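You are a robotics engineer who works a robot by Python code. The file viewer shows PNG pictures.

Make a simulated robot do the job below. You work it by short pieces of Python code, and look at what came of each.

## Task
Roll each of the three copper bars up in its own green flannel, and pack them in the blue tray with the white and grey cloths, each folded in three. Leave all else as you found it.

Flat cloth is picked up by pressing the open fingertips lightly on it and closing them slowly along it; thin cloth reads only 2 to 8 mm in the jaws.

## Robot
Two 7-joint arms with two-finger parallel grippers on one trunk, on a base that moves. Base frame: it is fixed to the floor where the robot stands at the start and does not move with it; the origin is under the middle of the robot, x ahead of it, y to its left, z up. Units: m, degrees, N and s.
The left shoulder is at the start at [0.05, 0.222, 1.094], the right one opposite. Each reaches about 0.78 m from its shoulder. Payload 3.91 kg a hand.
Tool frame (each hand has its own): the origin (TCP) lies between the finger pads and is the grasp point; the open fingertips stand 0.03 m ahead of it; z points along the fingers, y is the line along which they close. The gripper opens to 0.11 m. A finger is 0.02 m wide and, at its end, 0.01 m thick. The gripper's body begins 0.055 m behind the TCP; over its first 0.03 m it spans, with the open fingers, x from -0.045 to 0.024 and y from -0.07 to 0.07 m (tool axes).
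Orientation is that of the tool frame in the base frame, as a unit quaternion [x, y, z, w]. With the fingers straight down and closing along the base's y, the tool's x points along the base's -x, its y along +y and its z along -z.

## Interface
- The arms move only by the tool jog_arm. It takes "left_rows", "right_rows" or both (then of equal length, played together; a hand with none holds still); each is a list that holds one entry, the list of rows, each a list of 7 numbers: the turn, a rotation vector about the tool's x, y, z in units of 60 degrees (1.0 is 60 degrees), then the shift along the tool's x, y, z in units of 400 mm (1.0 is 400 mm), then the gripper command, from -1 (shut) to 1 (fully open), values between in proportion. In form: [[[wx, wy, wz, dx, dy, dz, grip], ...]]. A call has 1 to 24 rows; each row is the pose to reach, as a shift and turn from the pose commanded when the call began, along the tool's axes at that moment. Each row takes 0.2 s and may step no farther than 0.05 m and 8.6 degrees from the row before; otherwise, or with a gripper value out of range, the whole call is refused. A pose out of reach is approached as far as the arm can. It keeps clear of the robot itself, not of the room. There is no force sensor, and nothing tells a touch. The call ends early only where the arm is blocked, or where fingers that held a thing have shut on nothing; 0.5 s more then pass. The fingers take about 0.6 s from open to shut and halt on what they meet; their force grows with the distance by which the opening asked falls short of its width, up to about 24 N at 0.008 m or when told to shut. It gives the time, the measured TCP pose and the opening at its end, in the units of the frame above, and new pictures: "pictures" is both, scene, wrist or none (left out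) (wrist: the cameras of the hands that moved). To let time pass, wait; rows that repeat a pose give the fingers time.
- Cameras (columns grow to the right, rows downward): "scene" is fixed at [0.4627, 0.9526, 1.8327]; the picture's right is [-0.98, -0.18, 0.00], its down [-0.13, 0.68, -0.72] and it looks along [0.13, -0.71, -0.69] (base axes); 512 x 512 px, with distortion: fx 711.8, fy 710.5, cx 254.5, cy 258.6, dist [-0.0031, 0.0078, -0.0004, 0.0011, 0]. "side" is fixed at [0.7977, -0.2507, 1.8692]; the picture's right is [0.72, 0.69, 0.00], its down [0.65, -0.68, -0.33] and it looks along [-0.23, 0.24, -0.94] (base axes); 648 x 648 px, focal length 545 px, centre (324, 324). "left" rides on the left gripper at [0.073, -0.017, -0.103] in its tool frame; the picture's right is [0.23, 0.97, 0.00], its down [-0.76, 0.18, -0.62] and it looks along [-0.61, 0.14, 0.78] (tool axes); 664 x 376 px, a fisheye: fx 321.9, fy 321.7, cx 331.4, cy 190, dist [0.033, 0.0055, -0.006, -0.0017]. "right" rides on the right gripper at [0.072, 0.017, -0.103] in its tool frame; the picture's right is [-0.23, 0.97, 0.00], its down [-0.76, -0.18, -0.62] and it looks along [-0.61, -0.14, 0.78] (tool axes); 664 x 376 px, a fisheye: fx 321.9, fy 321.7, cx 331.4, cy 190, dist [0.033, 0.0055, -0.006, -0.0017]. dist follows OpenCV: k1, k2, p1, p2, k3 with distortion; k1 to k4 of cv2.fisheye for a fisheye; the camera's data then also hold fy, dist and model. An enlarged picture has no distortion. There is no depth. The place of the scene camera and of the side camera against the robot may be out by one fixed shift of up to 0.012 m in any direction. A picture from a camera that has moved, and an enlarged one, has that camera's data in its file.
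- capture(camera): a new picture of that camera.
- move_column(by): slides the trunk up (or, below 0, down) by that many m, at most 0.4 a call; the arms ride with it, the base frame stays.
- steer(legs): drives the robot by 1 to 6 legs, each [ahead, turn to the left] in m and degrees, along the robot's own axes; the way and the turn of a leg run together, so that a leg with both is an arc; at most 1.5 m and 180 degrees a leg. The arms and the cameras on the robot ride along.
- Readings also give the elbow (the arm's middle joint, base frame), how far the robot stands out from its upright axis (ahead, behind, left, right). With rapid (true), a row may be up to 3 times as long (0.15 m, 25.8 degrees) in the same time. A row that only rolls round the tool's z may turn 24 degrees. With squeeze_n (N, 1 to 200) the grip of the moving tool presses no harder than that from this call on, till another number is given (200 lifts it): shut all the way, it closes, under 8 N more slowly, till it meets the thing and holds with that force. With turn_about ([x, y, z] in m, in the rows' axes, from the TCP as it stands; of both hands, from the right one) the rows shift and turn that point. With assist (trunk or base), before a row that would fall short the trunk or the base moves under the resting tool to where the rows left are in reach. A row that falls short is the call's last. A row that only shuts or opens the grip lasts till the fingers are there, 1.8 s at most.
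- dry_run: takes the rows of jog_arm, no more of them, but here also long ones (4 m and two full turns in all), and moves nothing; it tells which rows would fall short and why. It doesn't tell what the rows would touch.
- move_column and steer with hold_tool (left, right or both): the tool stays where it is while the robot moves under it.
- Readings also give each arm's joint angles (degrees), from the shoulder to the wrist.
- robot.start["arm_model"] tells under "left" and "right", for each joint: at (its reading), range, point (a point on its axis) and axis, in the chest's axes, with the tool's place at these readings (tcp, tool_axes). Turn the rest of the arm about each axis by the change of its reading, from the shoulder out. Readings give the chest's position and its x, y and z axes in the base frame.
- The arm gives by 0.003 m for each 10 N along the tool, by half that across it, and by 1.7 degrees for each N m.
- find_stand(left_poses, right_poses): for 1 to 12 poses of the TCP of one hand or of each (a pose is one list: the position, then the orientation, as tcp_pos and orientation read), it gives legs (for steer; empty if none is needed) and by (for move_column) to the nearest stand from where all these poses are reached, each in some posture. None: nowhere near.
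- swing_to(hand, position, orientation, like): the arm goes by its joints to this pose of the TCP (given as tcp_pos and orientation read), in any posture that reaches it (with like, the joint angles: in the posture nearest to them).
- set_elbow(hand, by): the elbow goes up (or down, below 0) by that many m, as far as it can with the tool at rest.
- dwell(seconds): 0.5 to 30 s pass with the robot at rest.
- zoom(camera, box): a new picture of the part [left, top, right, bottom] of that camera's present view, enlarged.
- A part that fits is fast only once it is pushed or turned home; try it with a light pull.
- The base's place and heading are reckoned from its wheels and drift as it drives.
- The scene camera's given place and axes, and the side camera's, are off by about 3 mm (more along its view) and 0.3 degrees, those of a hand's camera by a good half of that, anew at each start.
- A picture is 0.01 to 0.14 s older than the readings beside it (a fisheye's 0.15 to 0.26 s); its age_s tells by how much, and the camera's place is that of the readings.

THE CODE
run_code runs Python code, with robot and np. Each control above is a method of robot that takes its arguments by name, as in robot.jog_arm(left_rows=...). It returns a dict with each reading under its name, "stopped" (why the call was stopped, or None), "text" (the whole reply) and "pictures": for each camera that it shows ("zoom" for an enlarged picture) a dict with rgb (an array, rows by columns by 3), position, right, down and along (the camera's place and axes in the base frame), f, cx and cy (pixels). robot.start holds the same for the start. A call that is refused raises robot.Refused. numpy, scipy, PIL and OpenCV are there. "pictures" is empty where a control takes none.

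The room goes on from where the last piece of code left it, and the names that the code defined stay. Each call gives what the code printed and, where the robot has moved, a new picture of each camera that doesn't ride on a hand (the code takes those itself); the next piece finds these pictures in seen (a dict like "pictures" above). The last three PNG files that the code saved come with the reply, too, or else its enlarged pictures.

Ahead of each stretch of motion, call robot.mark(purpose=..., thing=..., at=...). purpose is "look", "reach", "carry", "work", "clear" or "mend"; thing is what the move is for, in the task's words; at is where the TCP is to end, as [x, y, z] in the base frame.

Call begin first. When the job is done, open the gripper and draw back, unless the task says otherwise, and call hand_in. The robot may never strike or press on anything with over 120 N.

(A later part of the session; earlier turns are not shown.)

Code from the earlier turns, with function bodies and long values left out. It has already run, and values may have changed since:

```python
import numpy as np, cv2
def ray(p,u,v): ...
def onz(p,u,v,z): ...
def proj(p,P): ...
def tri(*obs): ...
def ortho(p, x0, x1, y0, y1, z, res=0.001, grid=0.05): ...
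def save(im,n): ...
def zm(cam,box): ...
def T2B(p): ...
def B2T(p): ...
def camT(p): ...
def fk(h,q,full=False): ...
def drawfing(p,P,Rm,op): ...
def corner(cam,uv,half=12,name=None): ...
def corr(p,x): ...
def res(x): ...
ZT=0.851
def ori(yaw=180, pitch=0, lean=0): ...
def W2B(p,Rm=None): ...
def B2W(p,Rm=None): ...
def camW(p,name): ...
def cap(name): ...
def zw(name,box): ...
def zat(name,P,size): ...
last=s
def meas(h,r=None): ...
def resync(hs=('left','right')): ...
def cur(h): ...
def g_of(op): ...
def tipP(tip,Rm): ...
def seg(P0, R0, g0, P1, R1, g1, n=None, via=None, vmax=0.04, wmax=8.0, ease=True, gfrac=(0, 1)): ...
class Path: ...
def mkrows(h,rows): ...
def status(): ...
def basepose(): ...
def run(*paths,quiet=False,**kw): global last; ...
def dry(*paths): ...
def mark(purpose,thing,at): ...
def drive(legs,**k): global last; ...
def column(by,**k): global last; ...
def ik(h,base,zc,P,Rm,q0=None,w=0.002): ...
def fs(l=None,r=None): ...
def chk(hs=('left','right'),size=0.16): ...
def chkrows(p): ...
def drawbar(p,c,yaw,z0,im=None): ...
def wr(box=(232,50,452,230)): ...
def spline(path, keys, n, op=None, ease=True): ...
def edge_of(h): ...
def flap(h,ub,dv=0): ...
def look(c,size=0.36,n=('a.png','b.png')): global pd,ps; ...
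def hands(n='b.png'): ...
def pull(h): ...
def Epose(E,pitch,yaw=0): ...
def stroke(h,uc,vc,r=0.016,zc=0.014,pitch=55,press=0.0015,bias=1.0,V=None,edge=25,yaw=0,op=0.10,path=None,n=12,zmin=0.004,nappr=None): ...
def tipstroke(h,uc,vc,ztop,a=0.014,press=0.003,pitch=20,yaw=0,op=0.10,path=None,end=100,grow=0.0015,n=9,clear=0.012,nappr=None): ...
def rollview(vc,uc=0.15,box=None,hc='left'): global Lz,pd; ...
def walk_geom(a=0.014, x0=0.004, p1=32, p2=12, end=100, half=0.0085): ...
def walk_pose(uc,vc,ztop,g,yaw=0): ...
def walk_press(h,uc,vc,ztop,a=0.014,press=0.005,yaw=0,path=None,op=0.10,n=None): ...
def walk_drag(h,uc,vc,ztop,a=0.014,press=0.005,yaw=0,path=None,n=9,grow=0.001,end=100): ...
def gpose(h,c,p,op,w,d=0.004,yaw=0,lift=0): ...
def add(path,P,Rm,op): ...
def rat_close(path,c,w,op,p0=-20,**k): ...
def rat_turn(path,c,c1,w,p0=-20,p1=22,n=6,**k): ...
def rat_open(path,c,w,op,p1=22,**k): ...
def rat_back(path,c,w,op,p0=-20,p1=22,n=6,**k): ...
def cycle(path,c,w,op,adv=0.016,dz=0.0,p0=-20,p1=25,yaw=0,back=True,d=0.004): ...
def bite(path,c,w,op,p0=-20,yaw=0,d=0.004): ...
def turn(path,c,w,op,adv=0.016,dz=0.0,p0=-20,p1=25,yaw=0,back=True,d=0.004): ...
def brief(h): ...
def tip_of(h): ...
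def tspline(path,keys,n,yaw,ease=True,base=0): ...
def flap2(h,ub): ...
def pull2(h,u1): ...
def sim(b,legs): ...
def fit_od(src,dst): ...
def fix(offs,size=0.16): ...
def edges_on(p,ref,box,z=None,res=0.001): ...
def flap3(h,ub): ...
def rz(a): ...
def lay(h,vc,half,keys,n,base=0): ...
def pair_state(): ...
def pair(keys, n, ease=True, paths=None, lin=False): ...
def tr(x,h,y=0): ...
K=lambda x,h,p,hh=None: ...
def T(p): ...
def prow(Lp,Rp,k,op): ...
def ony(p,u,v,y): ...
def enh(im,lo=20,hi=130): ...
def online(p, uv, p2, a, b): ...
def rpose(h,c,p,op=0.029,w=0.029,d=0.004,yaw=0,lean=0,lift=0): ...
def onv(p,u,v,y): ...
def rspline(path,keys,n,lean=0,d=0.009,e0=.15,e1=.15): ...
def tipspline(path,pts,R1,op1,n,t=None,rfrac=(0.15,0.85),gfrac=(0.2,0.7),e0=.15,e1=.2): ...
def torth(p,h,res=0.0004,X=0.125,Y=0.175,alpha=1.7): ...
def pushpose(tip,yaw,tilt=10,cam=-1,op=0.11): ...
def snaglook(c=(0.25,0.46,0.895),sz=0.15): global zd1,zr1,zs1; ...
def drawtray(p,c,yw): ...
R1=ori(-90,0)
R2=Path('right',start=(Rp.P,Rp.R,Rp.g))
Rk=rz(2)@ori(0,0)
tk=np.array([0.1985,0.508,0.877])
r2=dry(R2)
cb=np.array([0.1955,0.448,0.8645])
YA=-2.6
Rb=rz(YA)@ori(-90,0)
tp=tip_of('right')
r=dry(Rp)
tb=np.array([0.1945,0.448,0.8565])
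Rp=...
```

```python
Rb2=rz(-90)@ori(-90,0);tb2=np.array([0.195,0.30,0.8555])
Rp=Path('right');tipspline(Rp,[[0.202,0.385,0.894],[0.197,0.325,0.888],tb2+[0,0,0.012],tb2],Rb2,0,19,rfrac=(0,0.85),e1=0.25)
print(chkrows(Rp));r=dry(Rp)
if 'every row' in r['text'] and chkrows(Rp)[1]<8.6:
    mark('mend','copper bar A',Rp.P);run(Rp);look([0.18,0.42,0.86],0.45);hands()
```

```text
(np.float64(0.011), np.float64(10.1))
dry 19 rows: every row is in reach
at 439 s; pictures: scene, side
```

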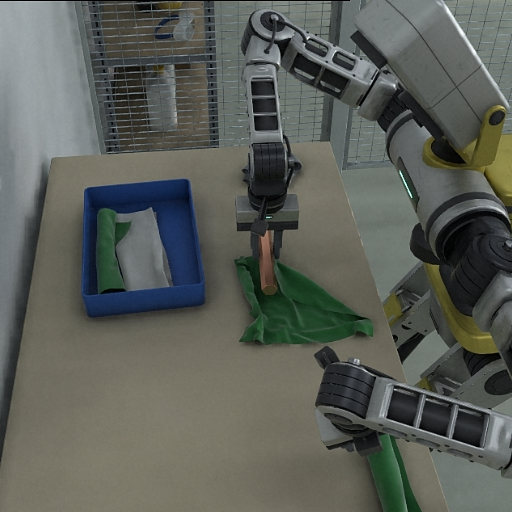

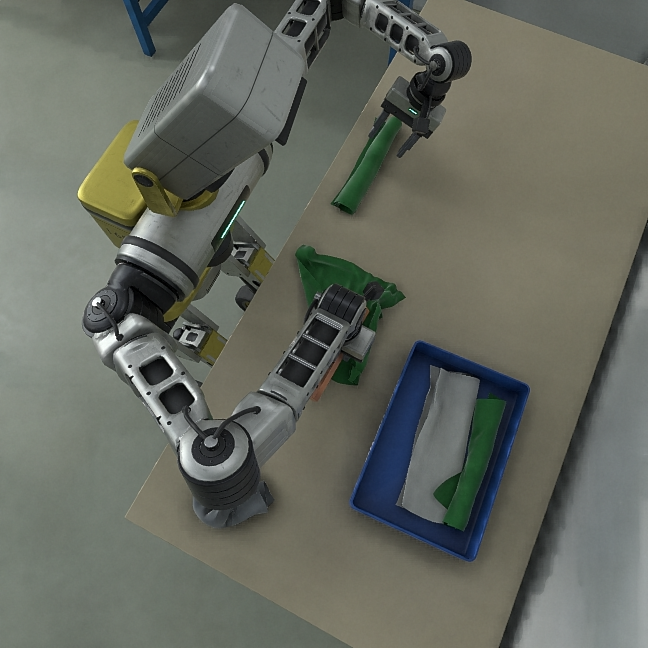

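```python
Rp=Path('right');tipspline(Rp,[[0.202,0.385,0.894],[0.197,0.325,0.888],tb2+[0,0,0.012],tb2],Rb2,0,23,rfrac=(0,0.88),e1=0.25)
print(chkrows(Rp));r=dry(Rp)
if 'every row' in r['text'] and chkrows(Rp)[1]<8.6:
    mark('mend','copper bar A',Rp.P);run(Rp);look([0.18,0.42,0.86],0.45);hands()
```

```text
(np.float64(0.009), np.float64(8.1))
dry 23 rows: every row is in reach
left tcp [0.1103 0.8658 0.9496] err mm [-0.1 -0.4 -0.8] deg 0.5 open 0.0595 q [105  95 -99 119 -66 107 -60]
right tcp [0.1962 0.2998 0.8863] err mm [ 1.2 -0.2  0.8] deg 0.3 open 0.0285 q [ 117   52 -126  132  -86   69   74]
t 444.2 base [-0.1331  0.4888  1.0297] chest z 1.0972
at 444 s; pictures: scene, side, a.png, b.png
```

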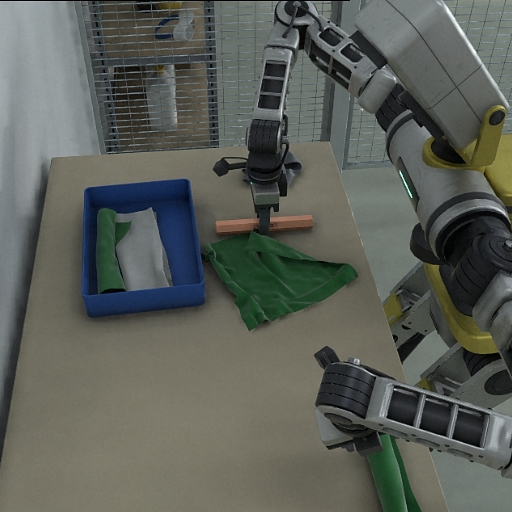

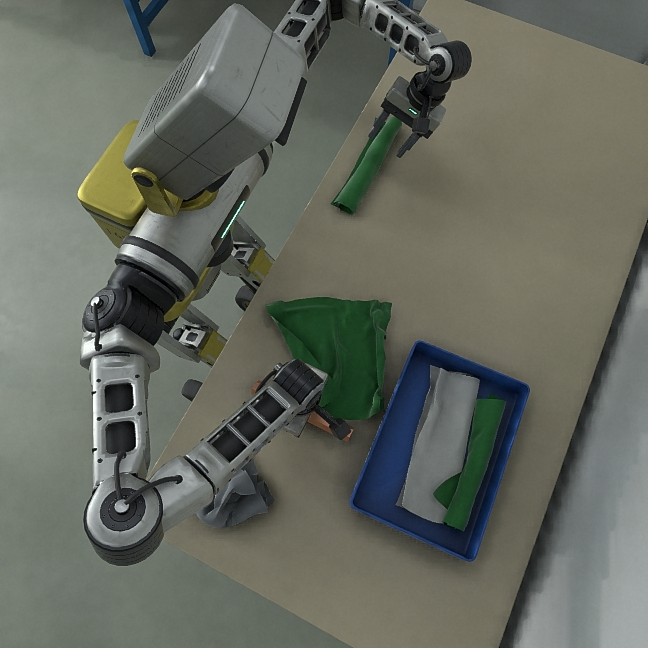

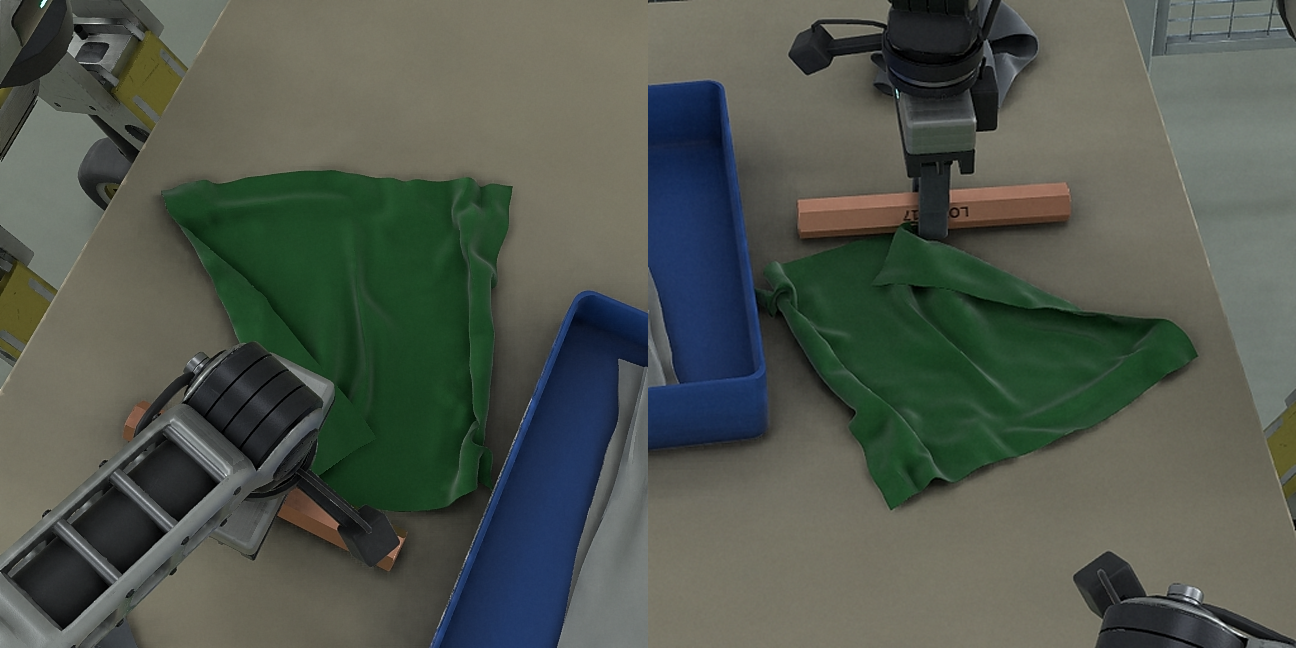

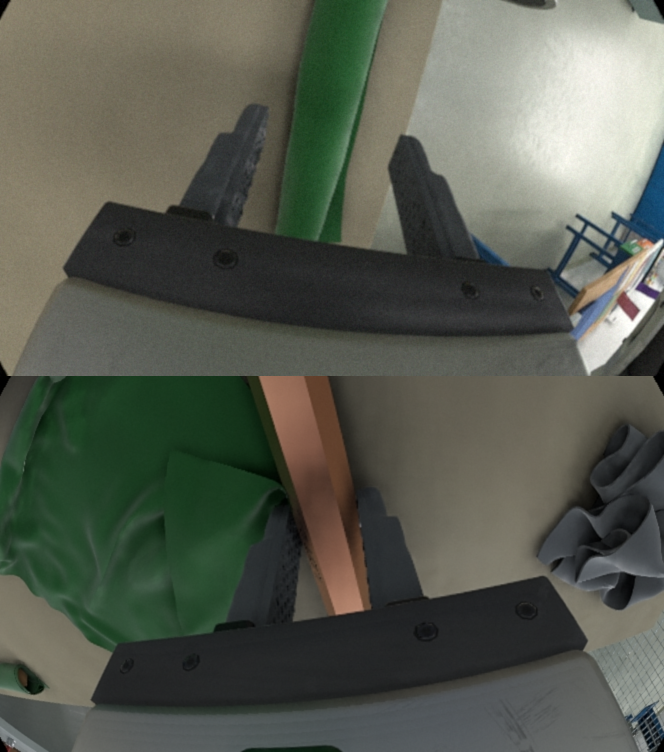

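```python
zd=zat('side',[0.19,0.43,0.853],0.36);zs=zat('scene',[0.19,0.43,0.853],0.36)
save(cv2.convertScaleAbs(np.hstack([ortho(zd,0.0,0.36,0.28,0.60,ZT+0.002,res=0.0004,grid=0.02),ortho(zs,0.0,0.36,0.28,0.60,ZT+0.002,res=0.0004,grid=0.02)]),alpha=1.8),'a.png')
z1=zat('side',[0.31,0.37,0.86],0.11);z2=zat('scene',[0.31,0.37,0.86],0.11);z3=zat('scene',[0.25,0.52,0.86],0.13)
save(cv2.convertScaleAbs(np.hstack([cv2.resize(z['rgb'],(660,660),interpolation=cv2.INTER_CUBIC) for z in(z1,z2,z3)]),alpha=2.4),'b.png')
```

```text
at 444 s; pictures: a.png, b.png
```

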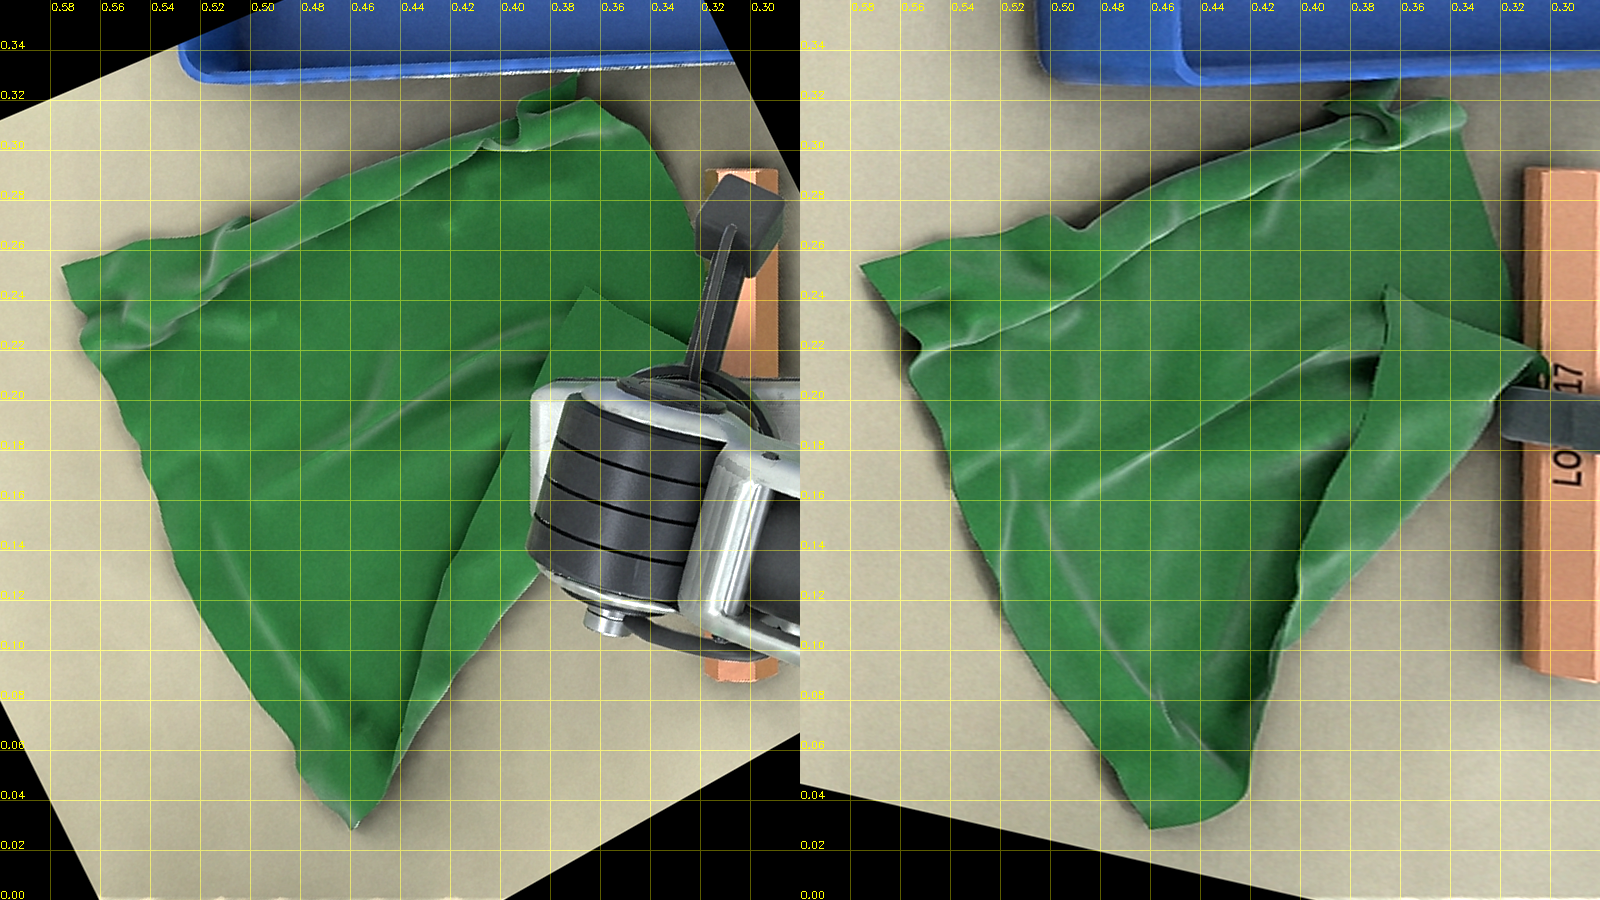

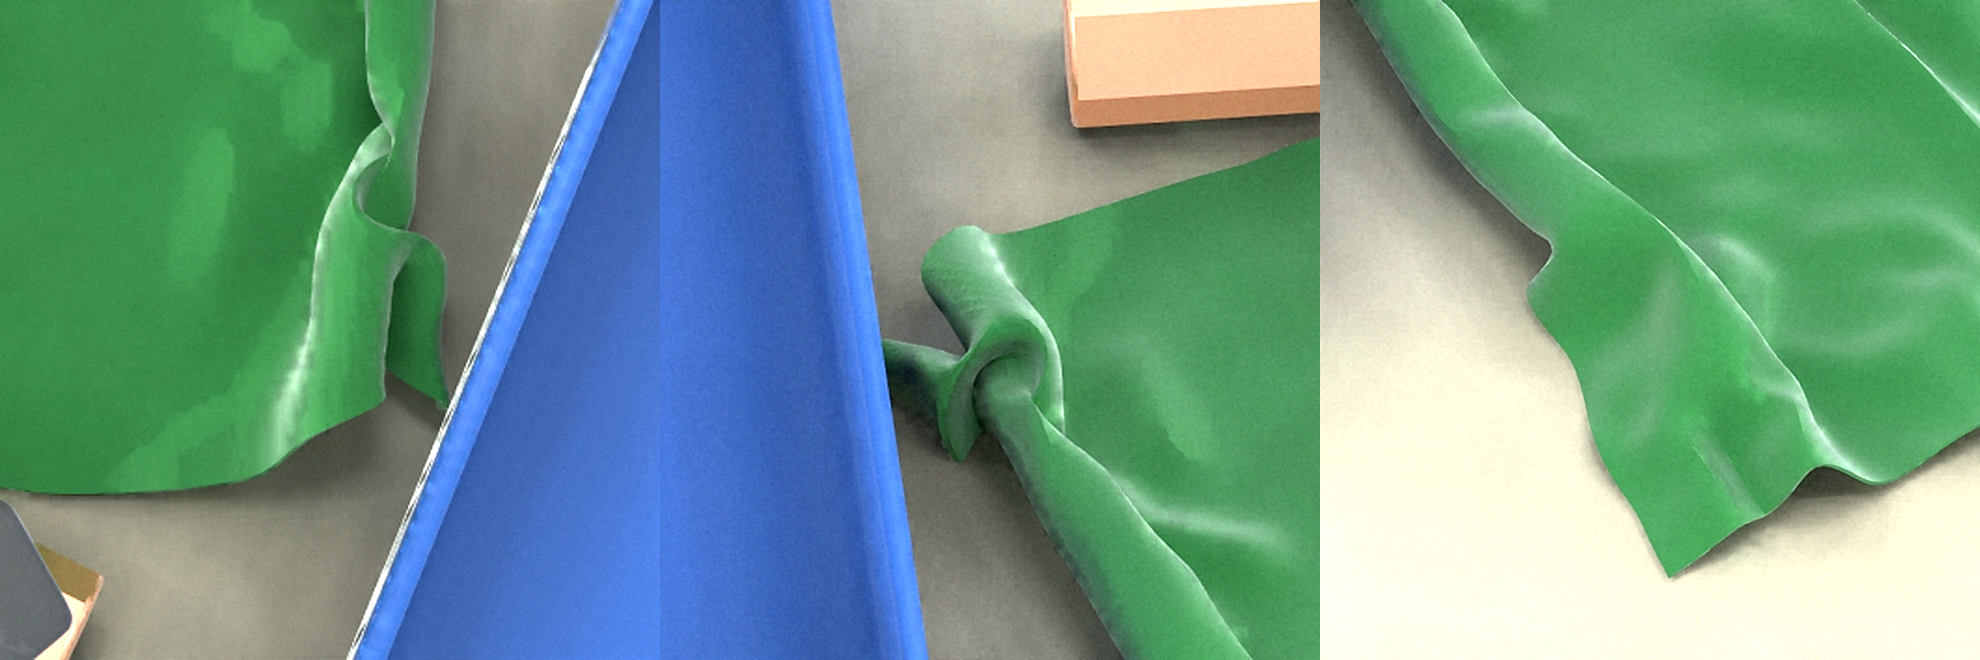

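```python
Rp=Path('right');add(Rp,Rp.P,Rp.R,0.036);add(Rp,Rp.P+[0,0,0.002],Rp.R,0.045)
tipspline(Rp,[tb2+[0,0,0.05],[0.27,0.31,0.965],[0.39,0.345,0.975]],ori(-135,5),0.032,15,rfrac=(0.2,1),gfrac=(0.5,1),e1=0.25)
Lp=Path('left');tipspline(Lp,[[0.16,0.81,0.96],[0.30,0.66,0.965],[0.362,0.585,0.945]],ori(150,5),0.030,17,rfrac=(0.1,0.95),e1=0.25)
print(chkrows(Lp),chkrows(Rp));r=dry(Lp,Rp)
if 'every row' in r['text'] and max(chkrows(Rp)[1],chkrows(Lp)[1])<8.6:
    mark('mend','green flannel of roll A',[0.24,0.585,0.975]);run(Lp,Rp)
    drive([[-0.122,0]]);save(chk(),'a.png')
```

```text
(np.float64(0.033), np.float64(8.2)) (np.float64(0.026), np.float64(7.0))
dry 17 rows: every row is in reach
left tcp [0.3592 0.585  0.9744] err mm [-0.2 -0.  -0.5] deg 0.4 open 0.0304 q [ 108   25 -102   87  -79   84   30]
right tcp [0.3879 0.346  1.0053] err mm [0.6 1.  0.4] deg 0.3 open 0.0335 q [ 115   29 -110   82  -71   83    4]
t 448.1 base [-0.1331  0.4888  1.0297] chest z 1.0966
stopped None
left tcp [0.2361 0.5833 0.9747] err mm [0. 0. 0.] deg 0.0 open 0.0304 q [ 108   25 -102   87  -79   84   30]
right tcp [0.2649 0.3437 1.0055] err mm [0. 0. 0.] deg 0.0 open 0.0335 q [ 115   30 -110   82  -71   83    4]
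t 449.6 base [-0.2596  0.486   0.8297] chest z 1.0967
at 450 s; pictures: scene, side, a.png
```

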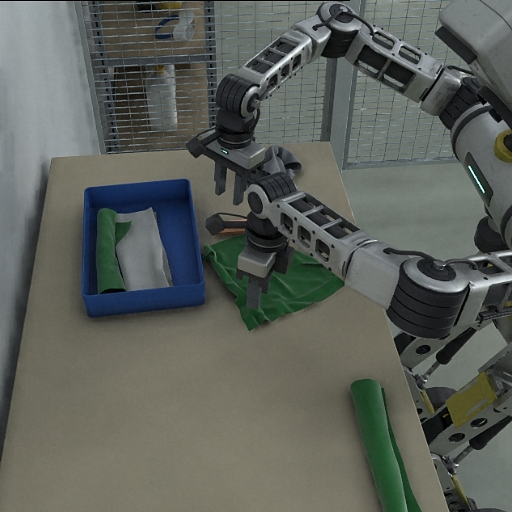

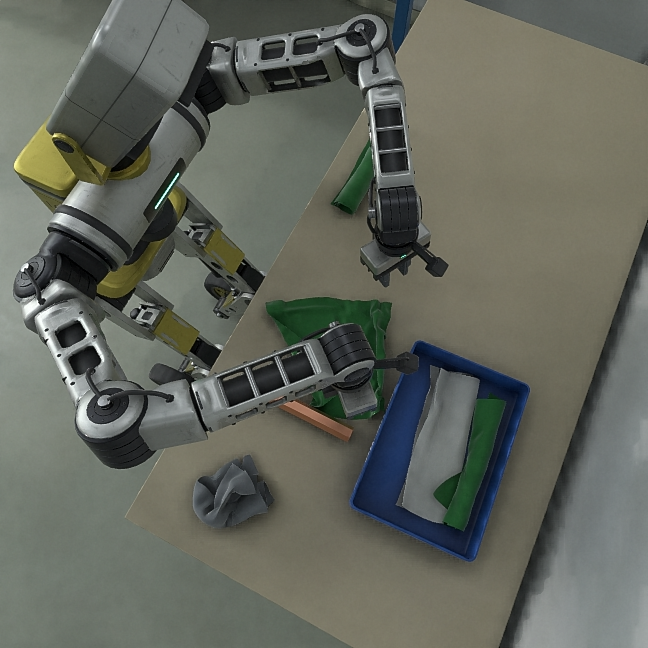

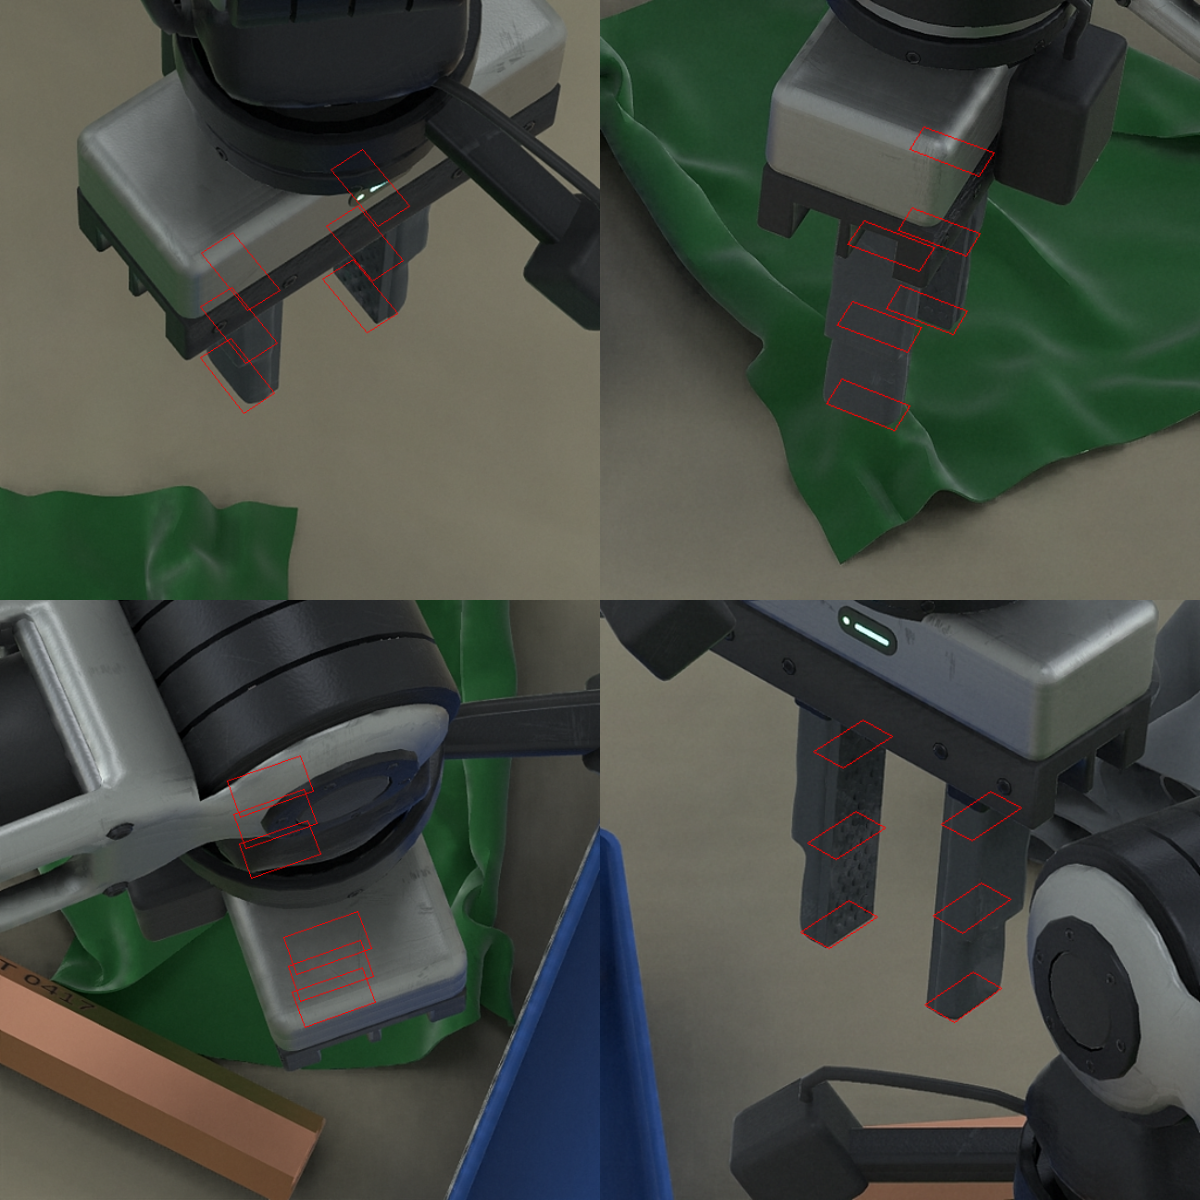

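```python
import inspect, linecache
p=cap('side');q=cap('scene')
save(np.hstack([p['rgb'],cv2.resize(q['rgb'],(648,648))]),'a.png')
look([0.2,0.45,ZT],0.45,n=('b.png',))
hands('c.png')
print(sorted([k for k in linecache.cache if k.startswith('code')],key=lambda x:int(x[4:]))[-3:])
```

```text
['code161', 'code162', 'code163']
at 450 s; pictures: a.png, b.png, c.png
```

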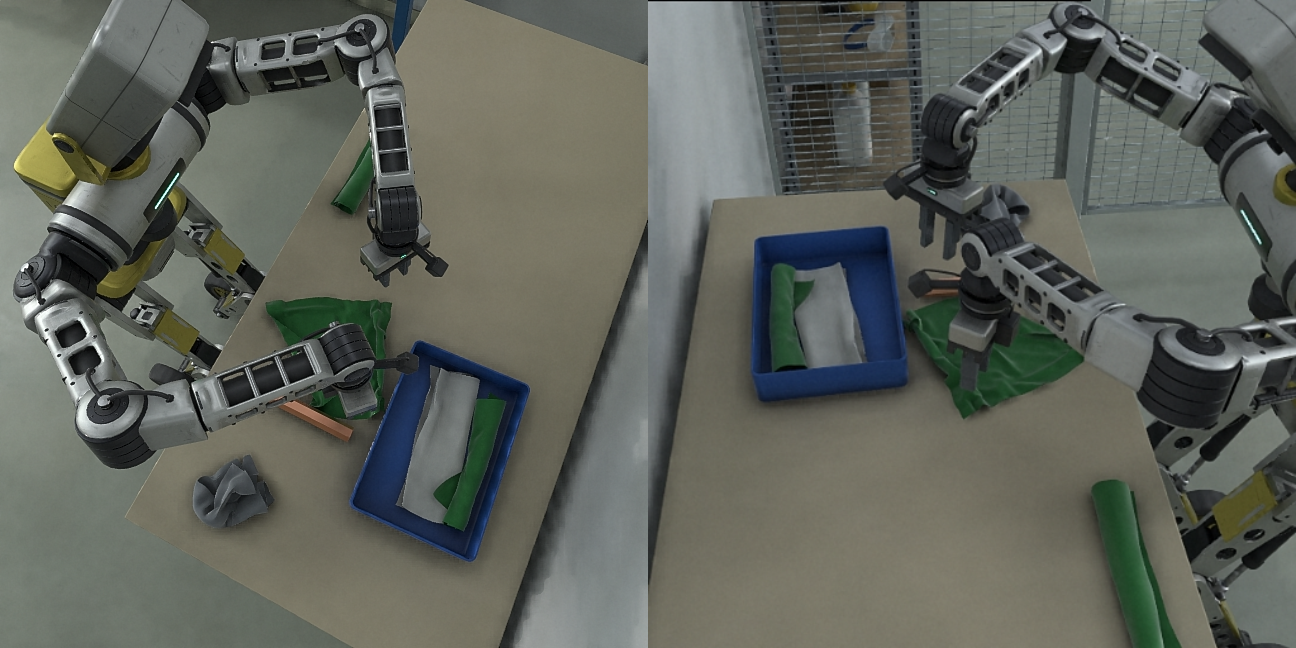

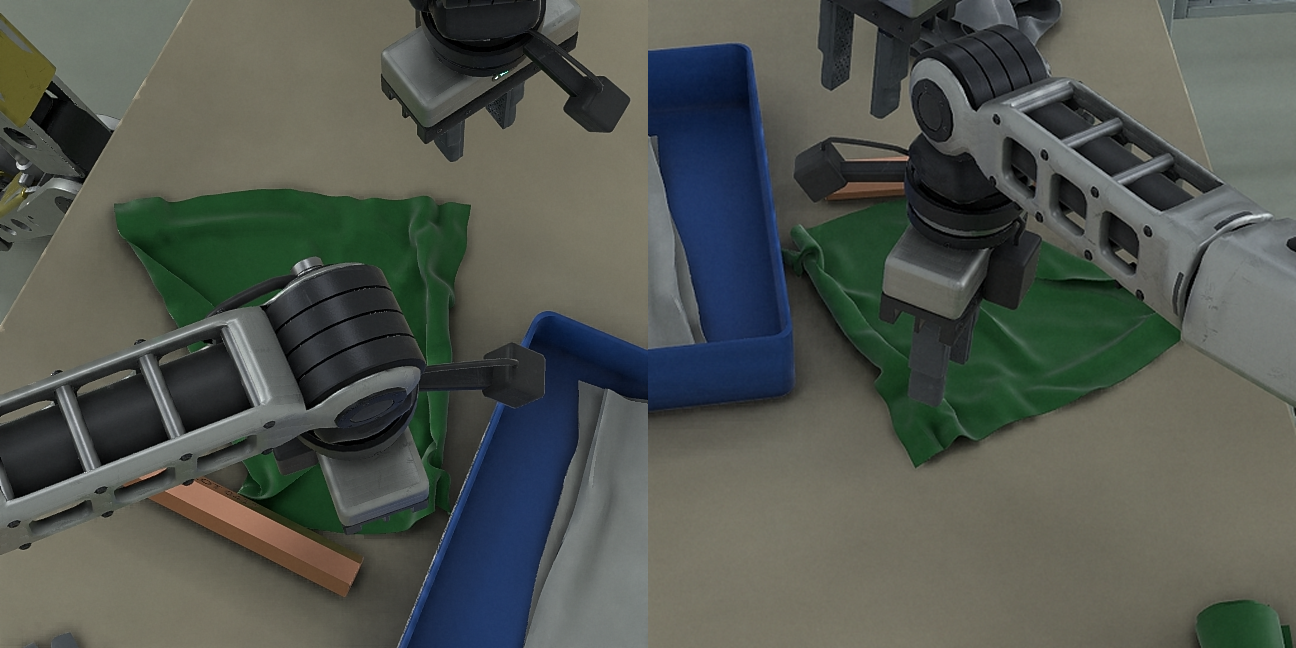

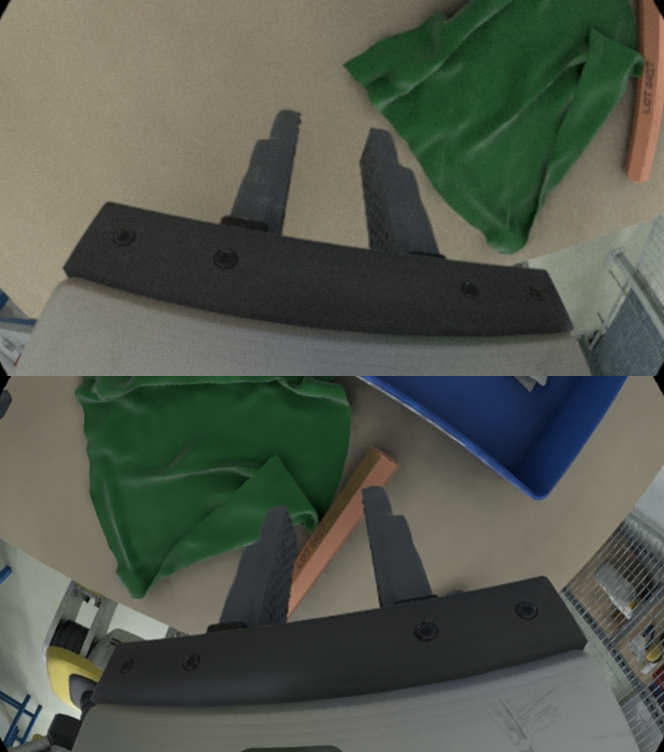

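```python
pl=zw('left',[300,0,520,130]);zd=zat('side',[0.24,0.55,0.853],0.16);zs=zat('scene',[0.24,0.55,0.853],0.16)
bx=(0.19,0.30,0.49,0.60)
save(cv2.convertScaleAbs(np.hstack([ortho(p,*bx,ZT+0.002,res=0.0002,grid=0.01) for p in(pl,zd,zs)]),alpha=1.6),'a.png')
z2=zat('scene',[0.31,0.39,0.86],0.12);pl2=cap('left');pr2=zw('right',[200,0,420,60])
save(cv2.convertScaleAbs(np.hstack([cv2.resize(z2['rgb'],(660,660),interpolation=cv2.INTER_CUBIC),cv2.resize(zat('side',[0.31,0.39,0.86],0.12)['rgb'],(660,660))]),alpha=2.2),'b.png')
```

```text
at 450 s; pictures: a.png, b.png
```

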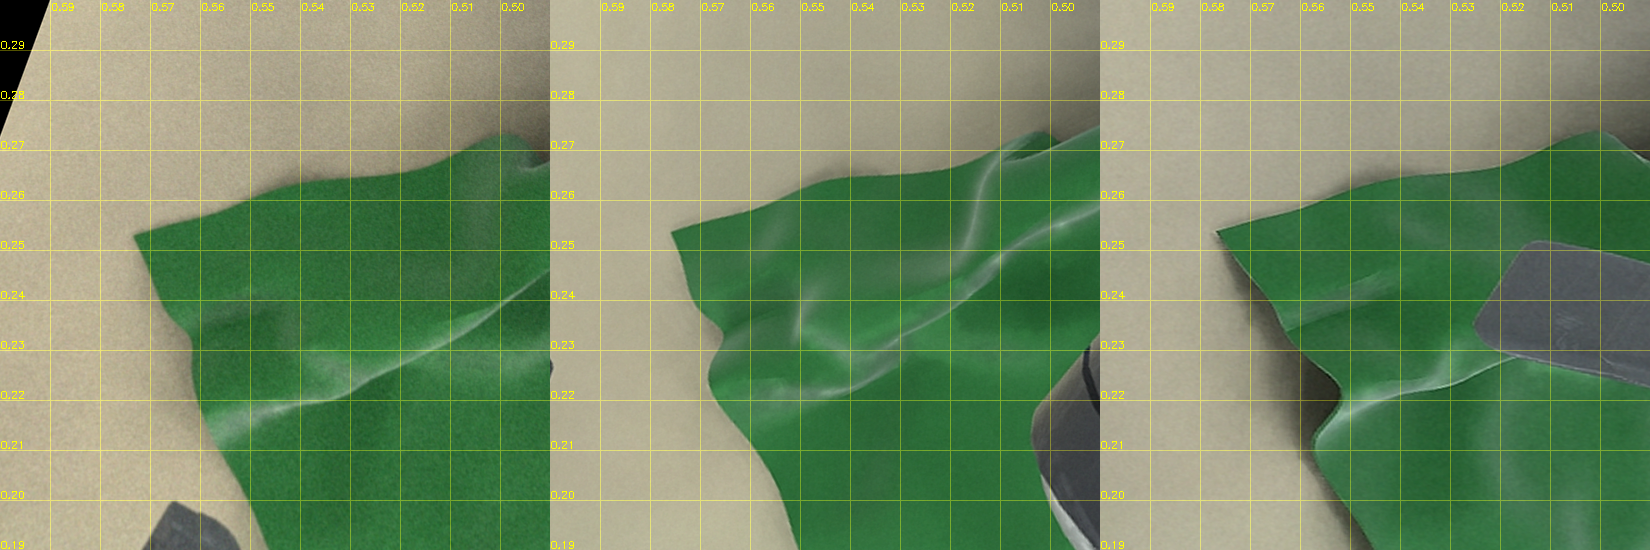

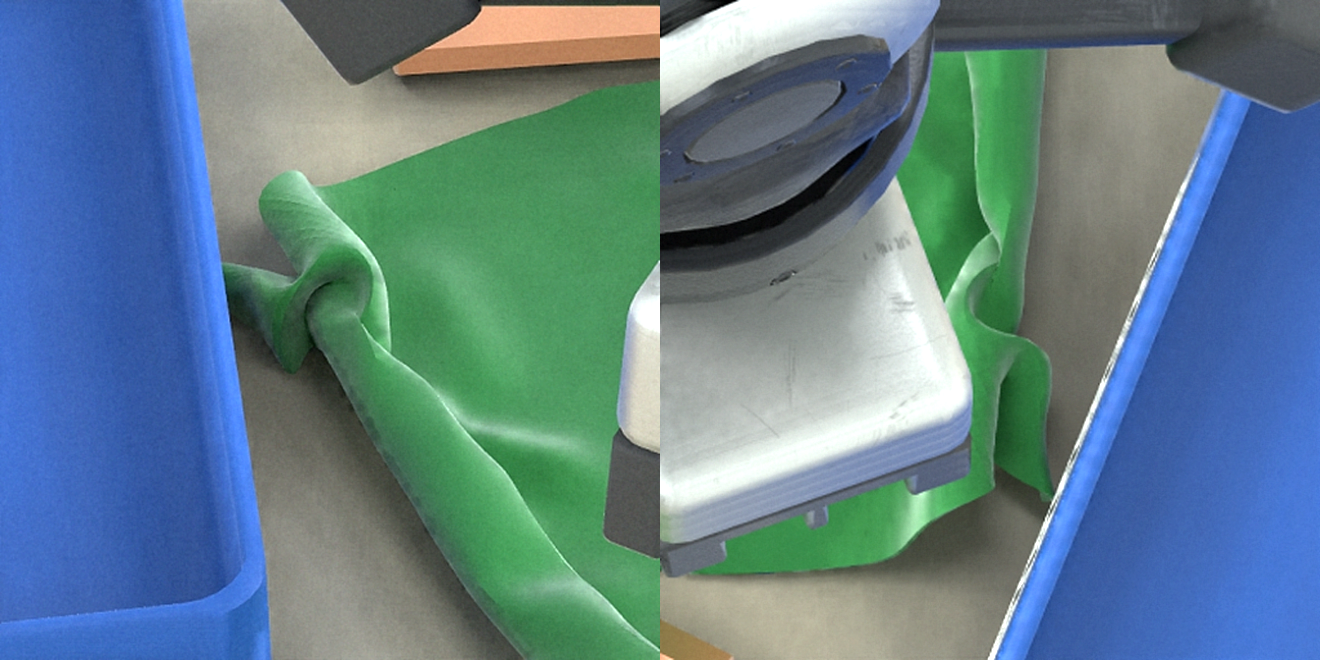

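```python
n4=np.array([-0.438,-0.899,0]);pc=np.array([0.2535,0.5742,ZT])+0.0195*n4
Lp=Path('left');tipspline(Lp,[pc+[0,0,0.025],pc+[0,0,-0.0012]],ori(154),0.030,8,rfrac=(0,0.7),e1=0.35);Lp.hold(1)
print(chkrows(Lp));r=dry(Lp)
if 'every row' in r['text']:
    mark('mend','green flannel of roll A',Lp.P);run(Lp,quiet=True)
    a=zm('left',[200,30,460,230])['rgb']
    Lp=Path('left').by(n4*0.011,op=0.004,n=7,ease=False).to(op=0,n=1).hold(1);run(Lp)
    save(cv2.convertScaleAbs(np.hstack([a,zm('left',[200,30,460,230])['rgb']]),alpha=1.4),'a.png')
```

```text
(np.float64(0.019), np.float64(2.3))
dry 9 rows: every row is in reach
left tcp [0.2394 0.5471 0.8812] err mm [-0.7  0.3  1.4] deg 0.3 open 0.0019 q [  97   16 -105   79  -81   78   33]
right tcp [0.2642 0.3438 1.0055] err mm [-0.7  0.1  0. ] deg 0.0 open 0.0335 q [ 115   30 -110   82  -71   83    4]
t 453.8 base [-0.254   0.4834  0.8297] chest z 1.0967
at 454 s; pictures: scene, side, a.png
```

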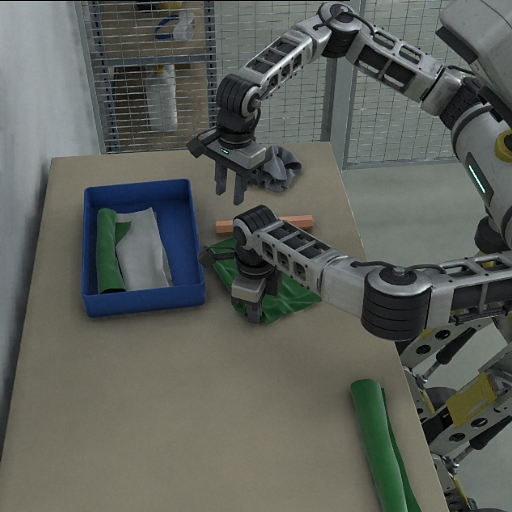

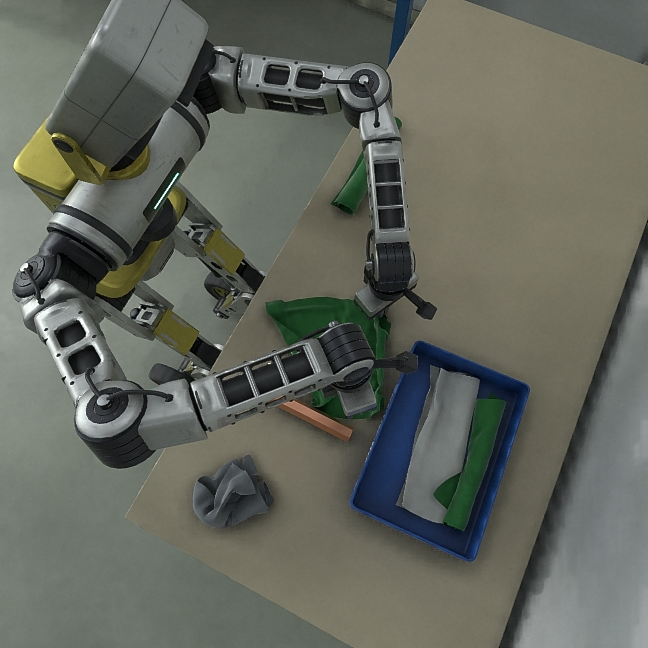

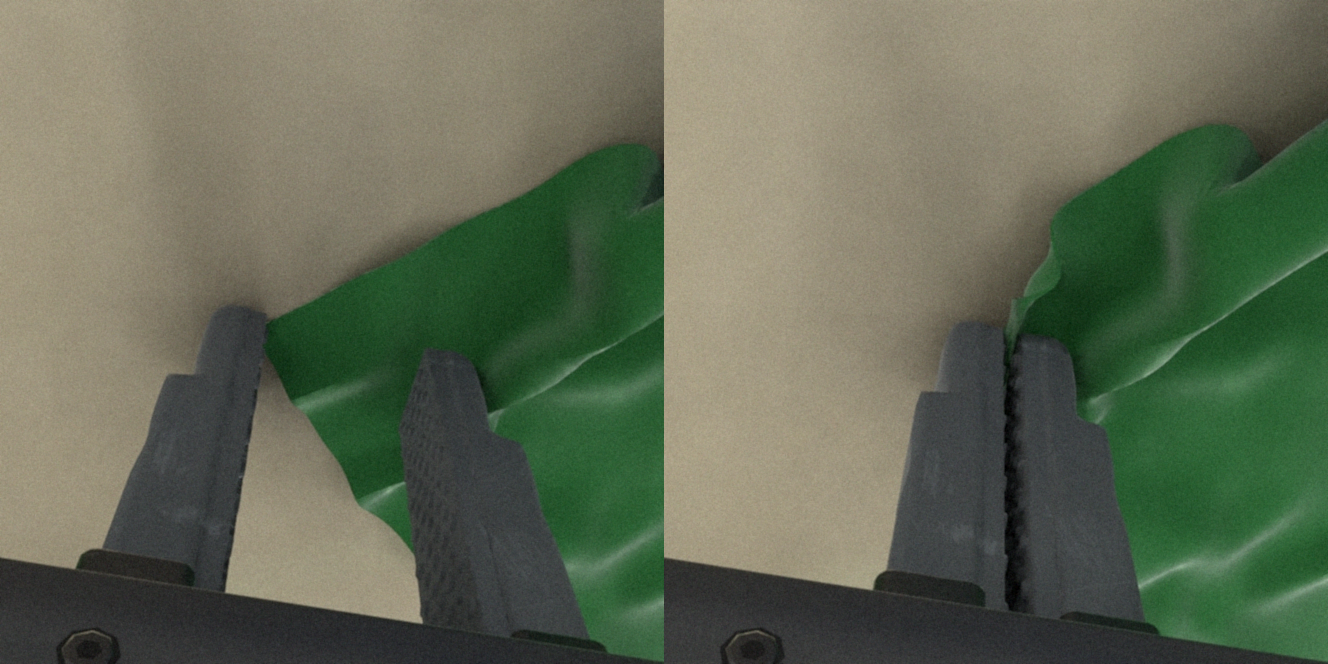

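```python
Lp=Path('left');tipspline(Lp,[[0.23,0.60,ZT+0.025],[0.205,0.675,ZT+0.03]],ori(140,0),0,12)
Rp=Path('right');tipspline(Rp,[[0.255,0.43,ZT+0.075]],ori(-118,3),0.030,12,rfrac=(0.1,1))
print(chkrows(Lp),chkrows(Rp));r=dry(Lp,Rp)
if 'every row' in r['text']:
    mark('mend','green flannel of roll A',Lp.P);run(Lp,Rp)
look([0.22,0.53,ZT],0.36);hands()
```

```text
(np.float64(0.015), np.float64(3.0)) (np.float64(0.01), np.float64(2.9))
dry 12 rows: every row is in reach
left tcp [0.2054 0.6749 0.9109] err mm [ 0.4 -0.1 -0.1] deg 0.3 open 0.0019 q [ 103   41 -106   97  -81   81   14]
right tcp [0.2527 0.4303 0.9557] err mm [-0.7  0.3 -0.3] deg 0.1 open 0.0307 q [ 108   18 -108   79  -73   80   -4]
t 457.2 base [-0.254   0.4834  0.8297] chest z 1.0959
at 457 s; pictures: scene, side, a.png, b.png
```

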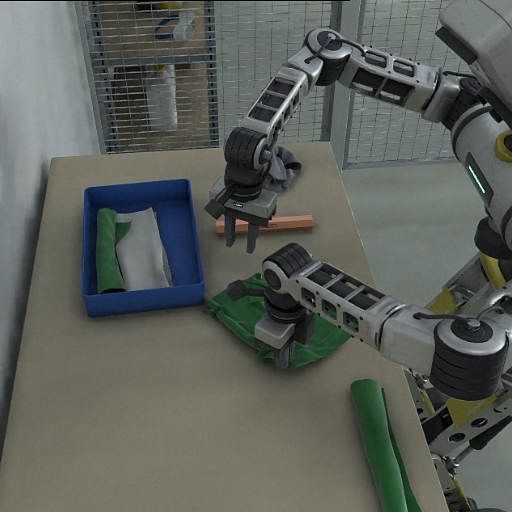

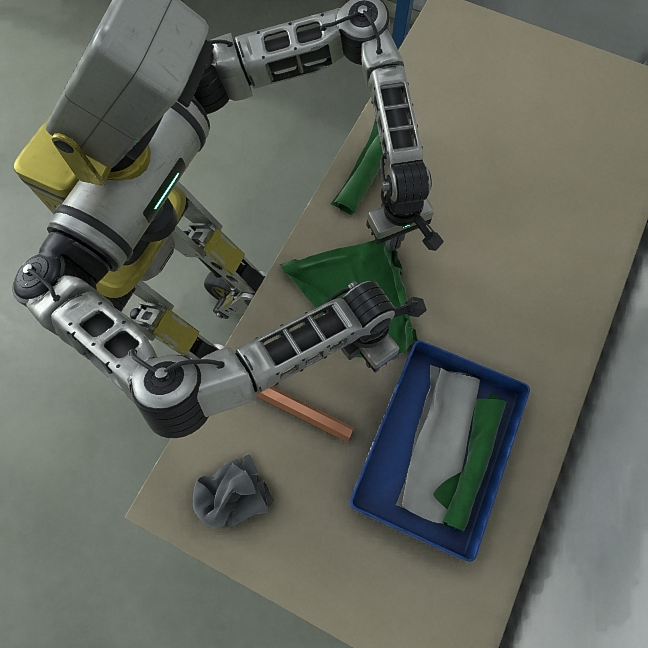

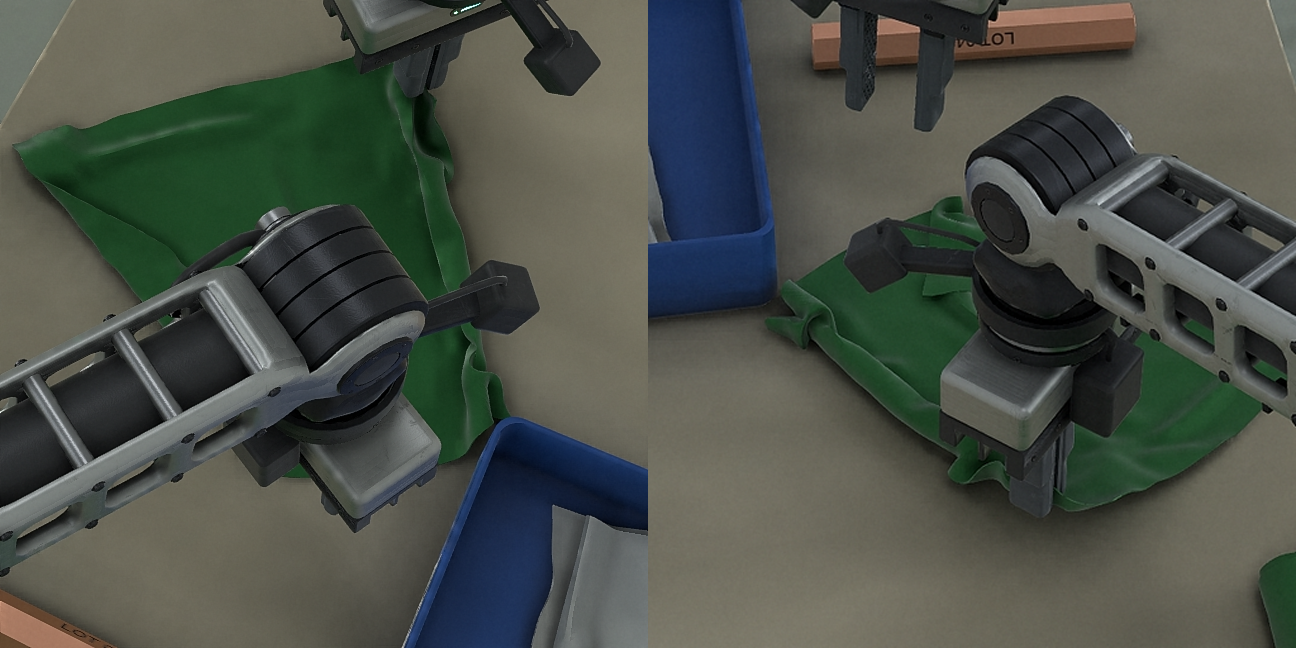

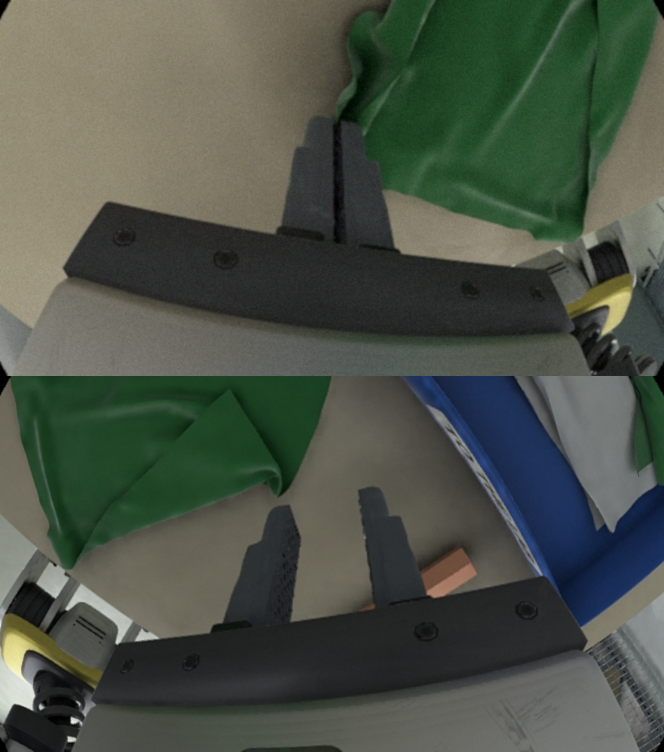

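```python
z1=zat('side',[0.31,0.52,0.86],0.12);z2=zat('scene',[0.31,0.52,0.86],0.12)
save(cv2.convertScaleAbs(np.hstack([cv2.resize(z['rgb'],(660,660),interpolation=cv2.INTER_CUBIC) for z in(z1,z2)]),alpha=2.3),'a.png')
zd=zat('side',[0.25,0.56,0.853],0.3);zs=zat('scene',[0.25,0.56,0.853],0.3)
save(cv2.convertScaleAbs(np.hstack([ortho(p,0.12,0.38,0.44,0.72,ZT+0.002,res=0.0004,grid=0.02) for p in(zd,zs)]),alpha=1.8),'b.png')
```

```text
at 457 s; pictures: a.png, b.png
```

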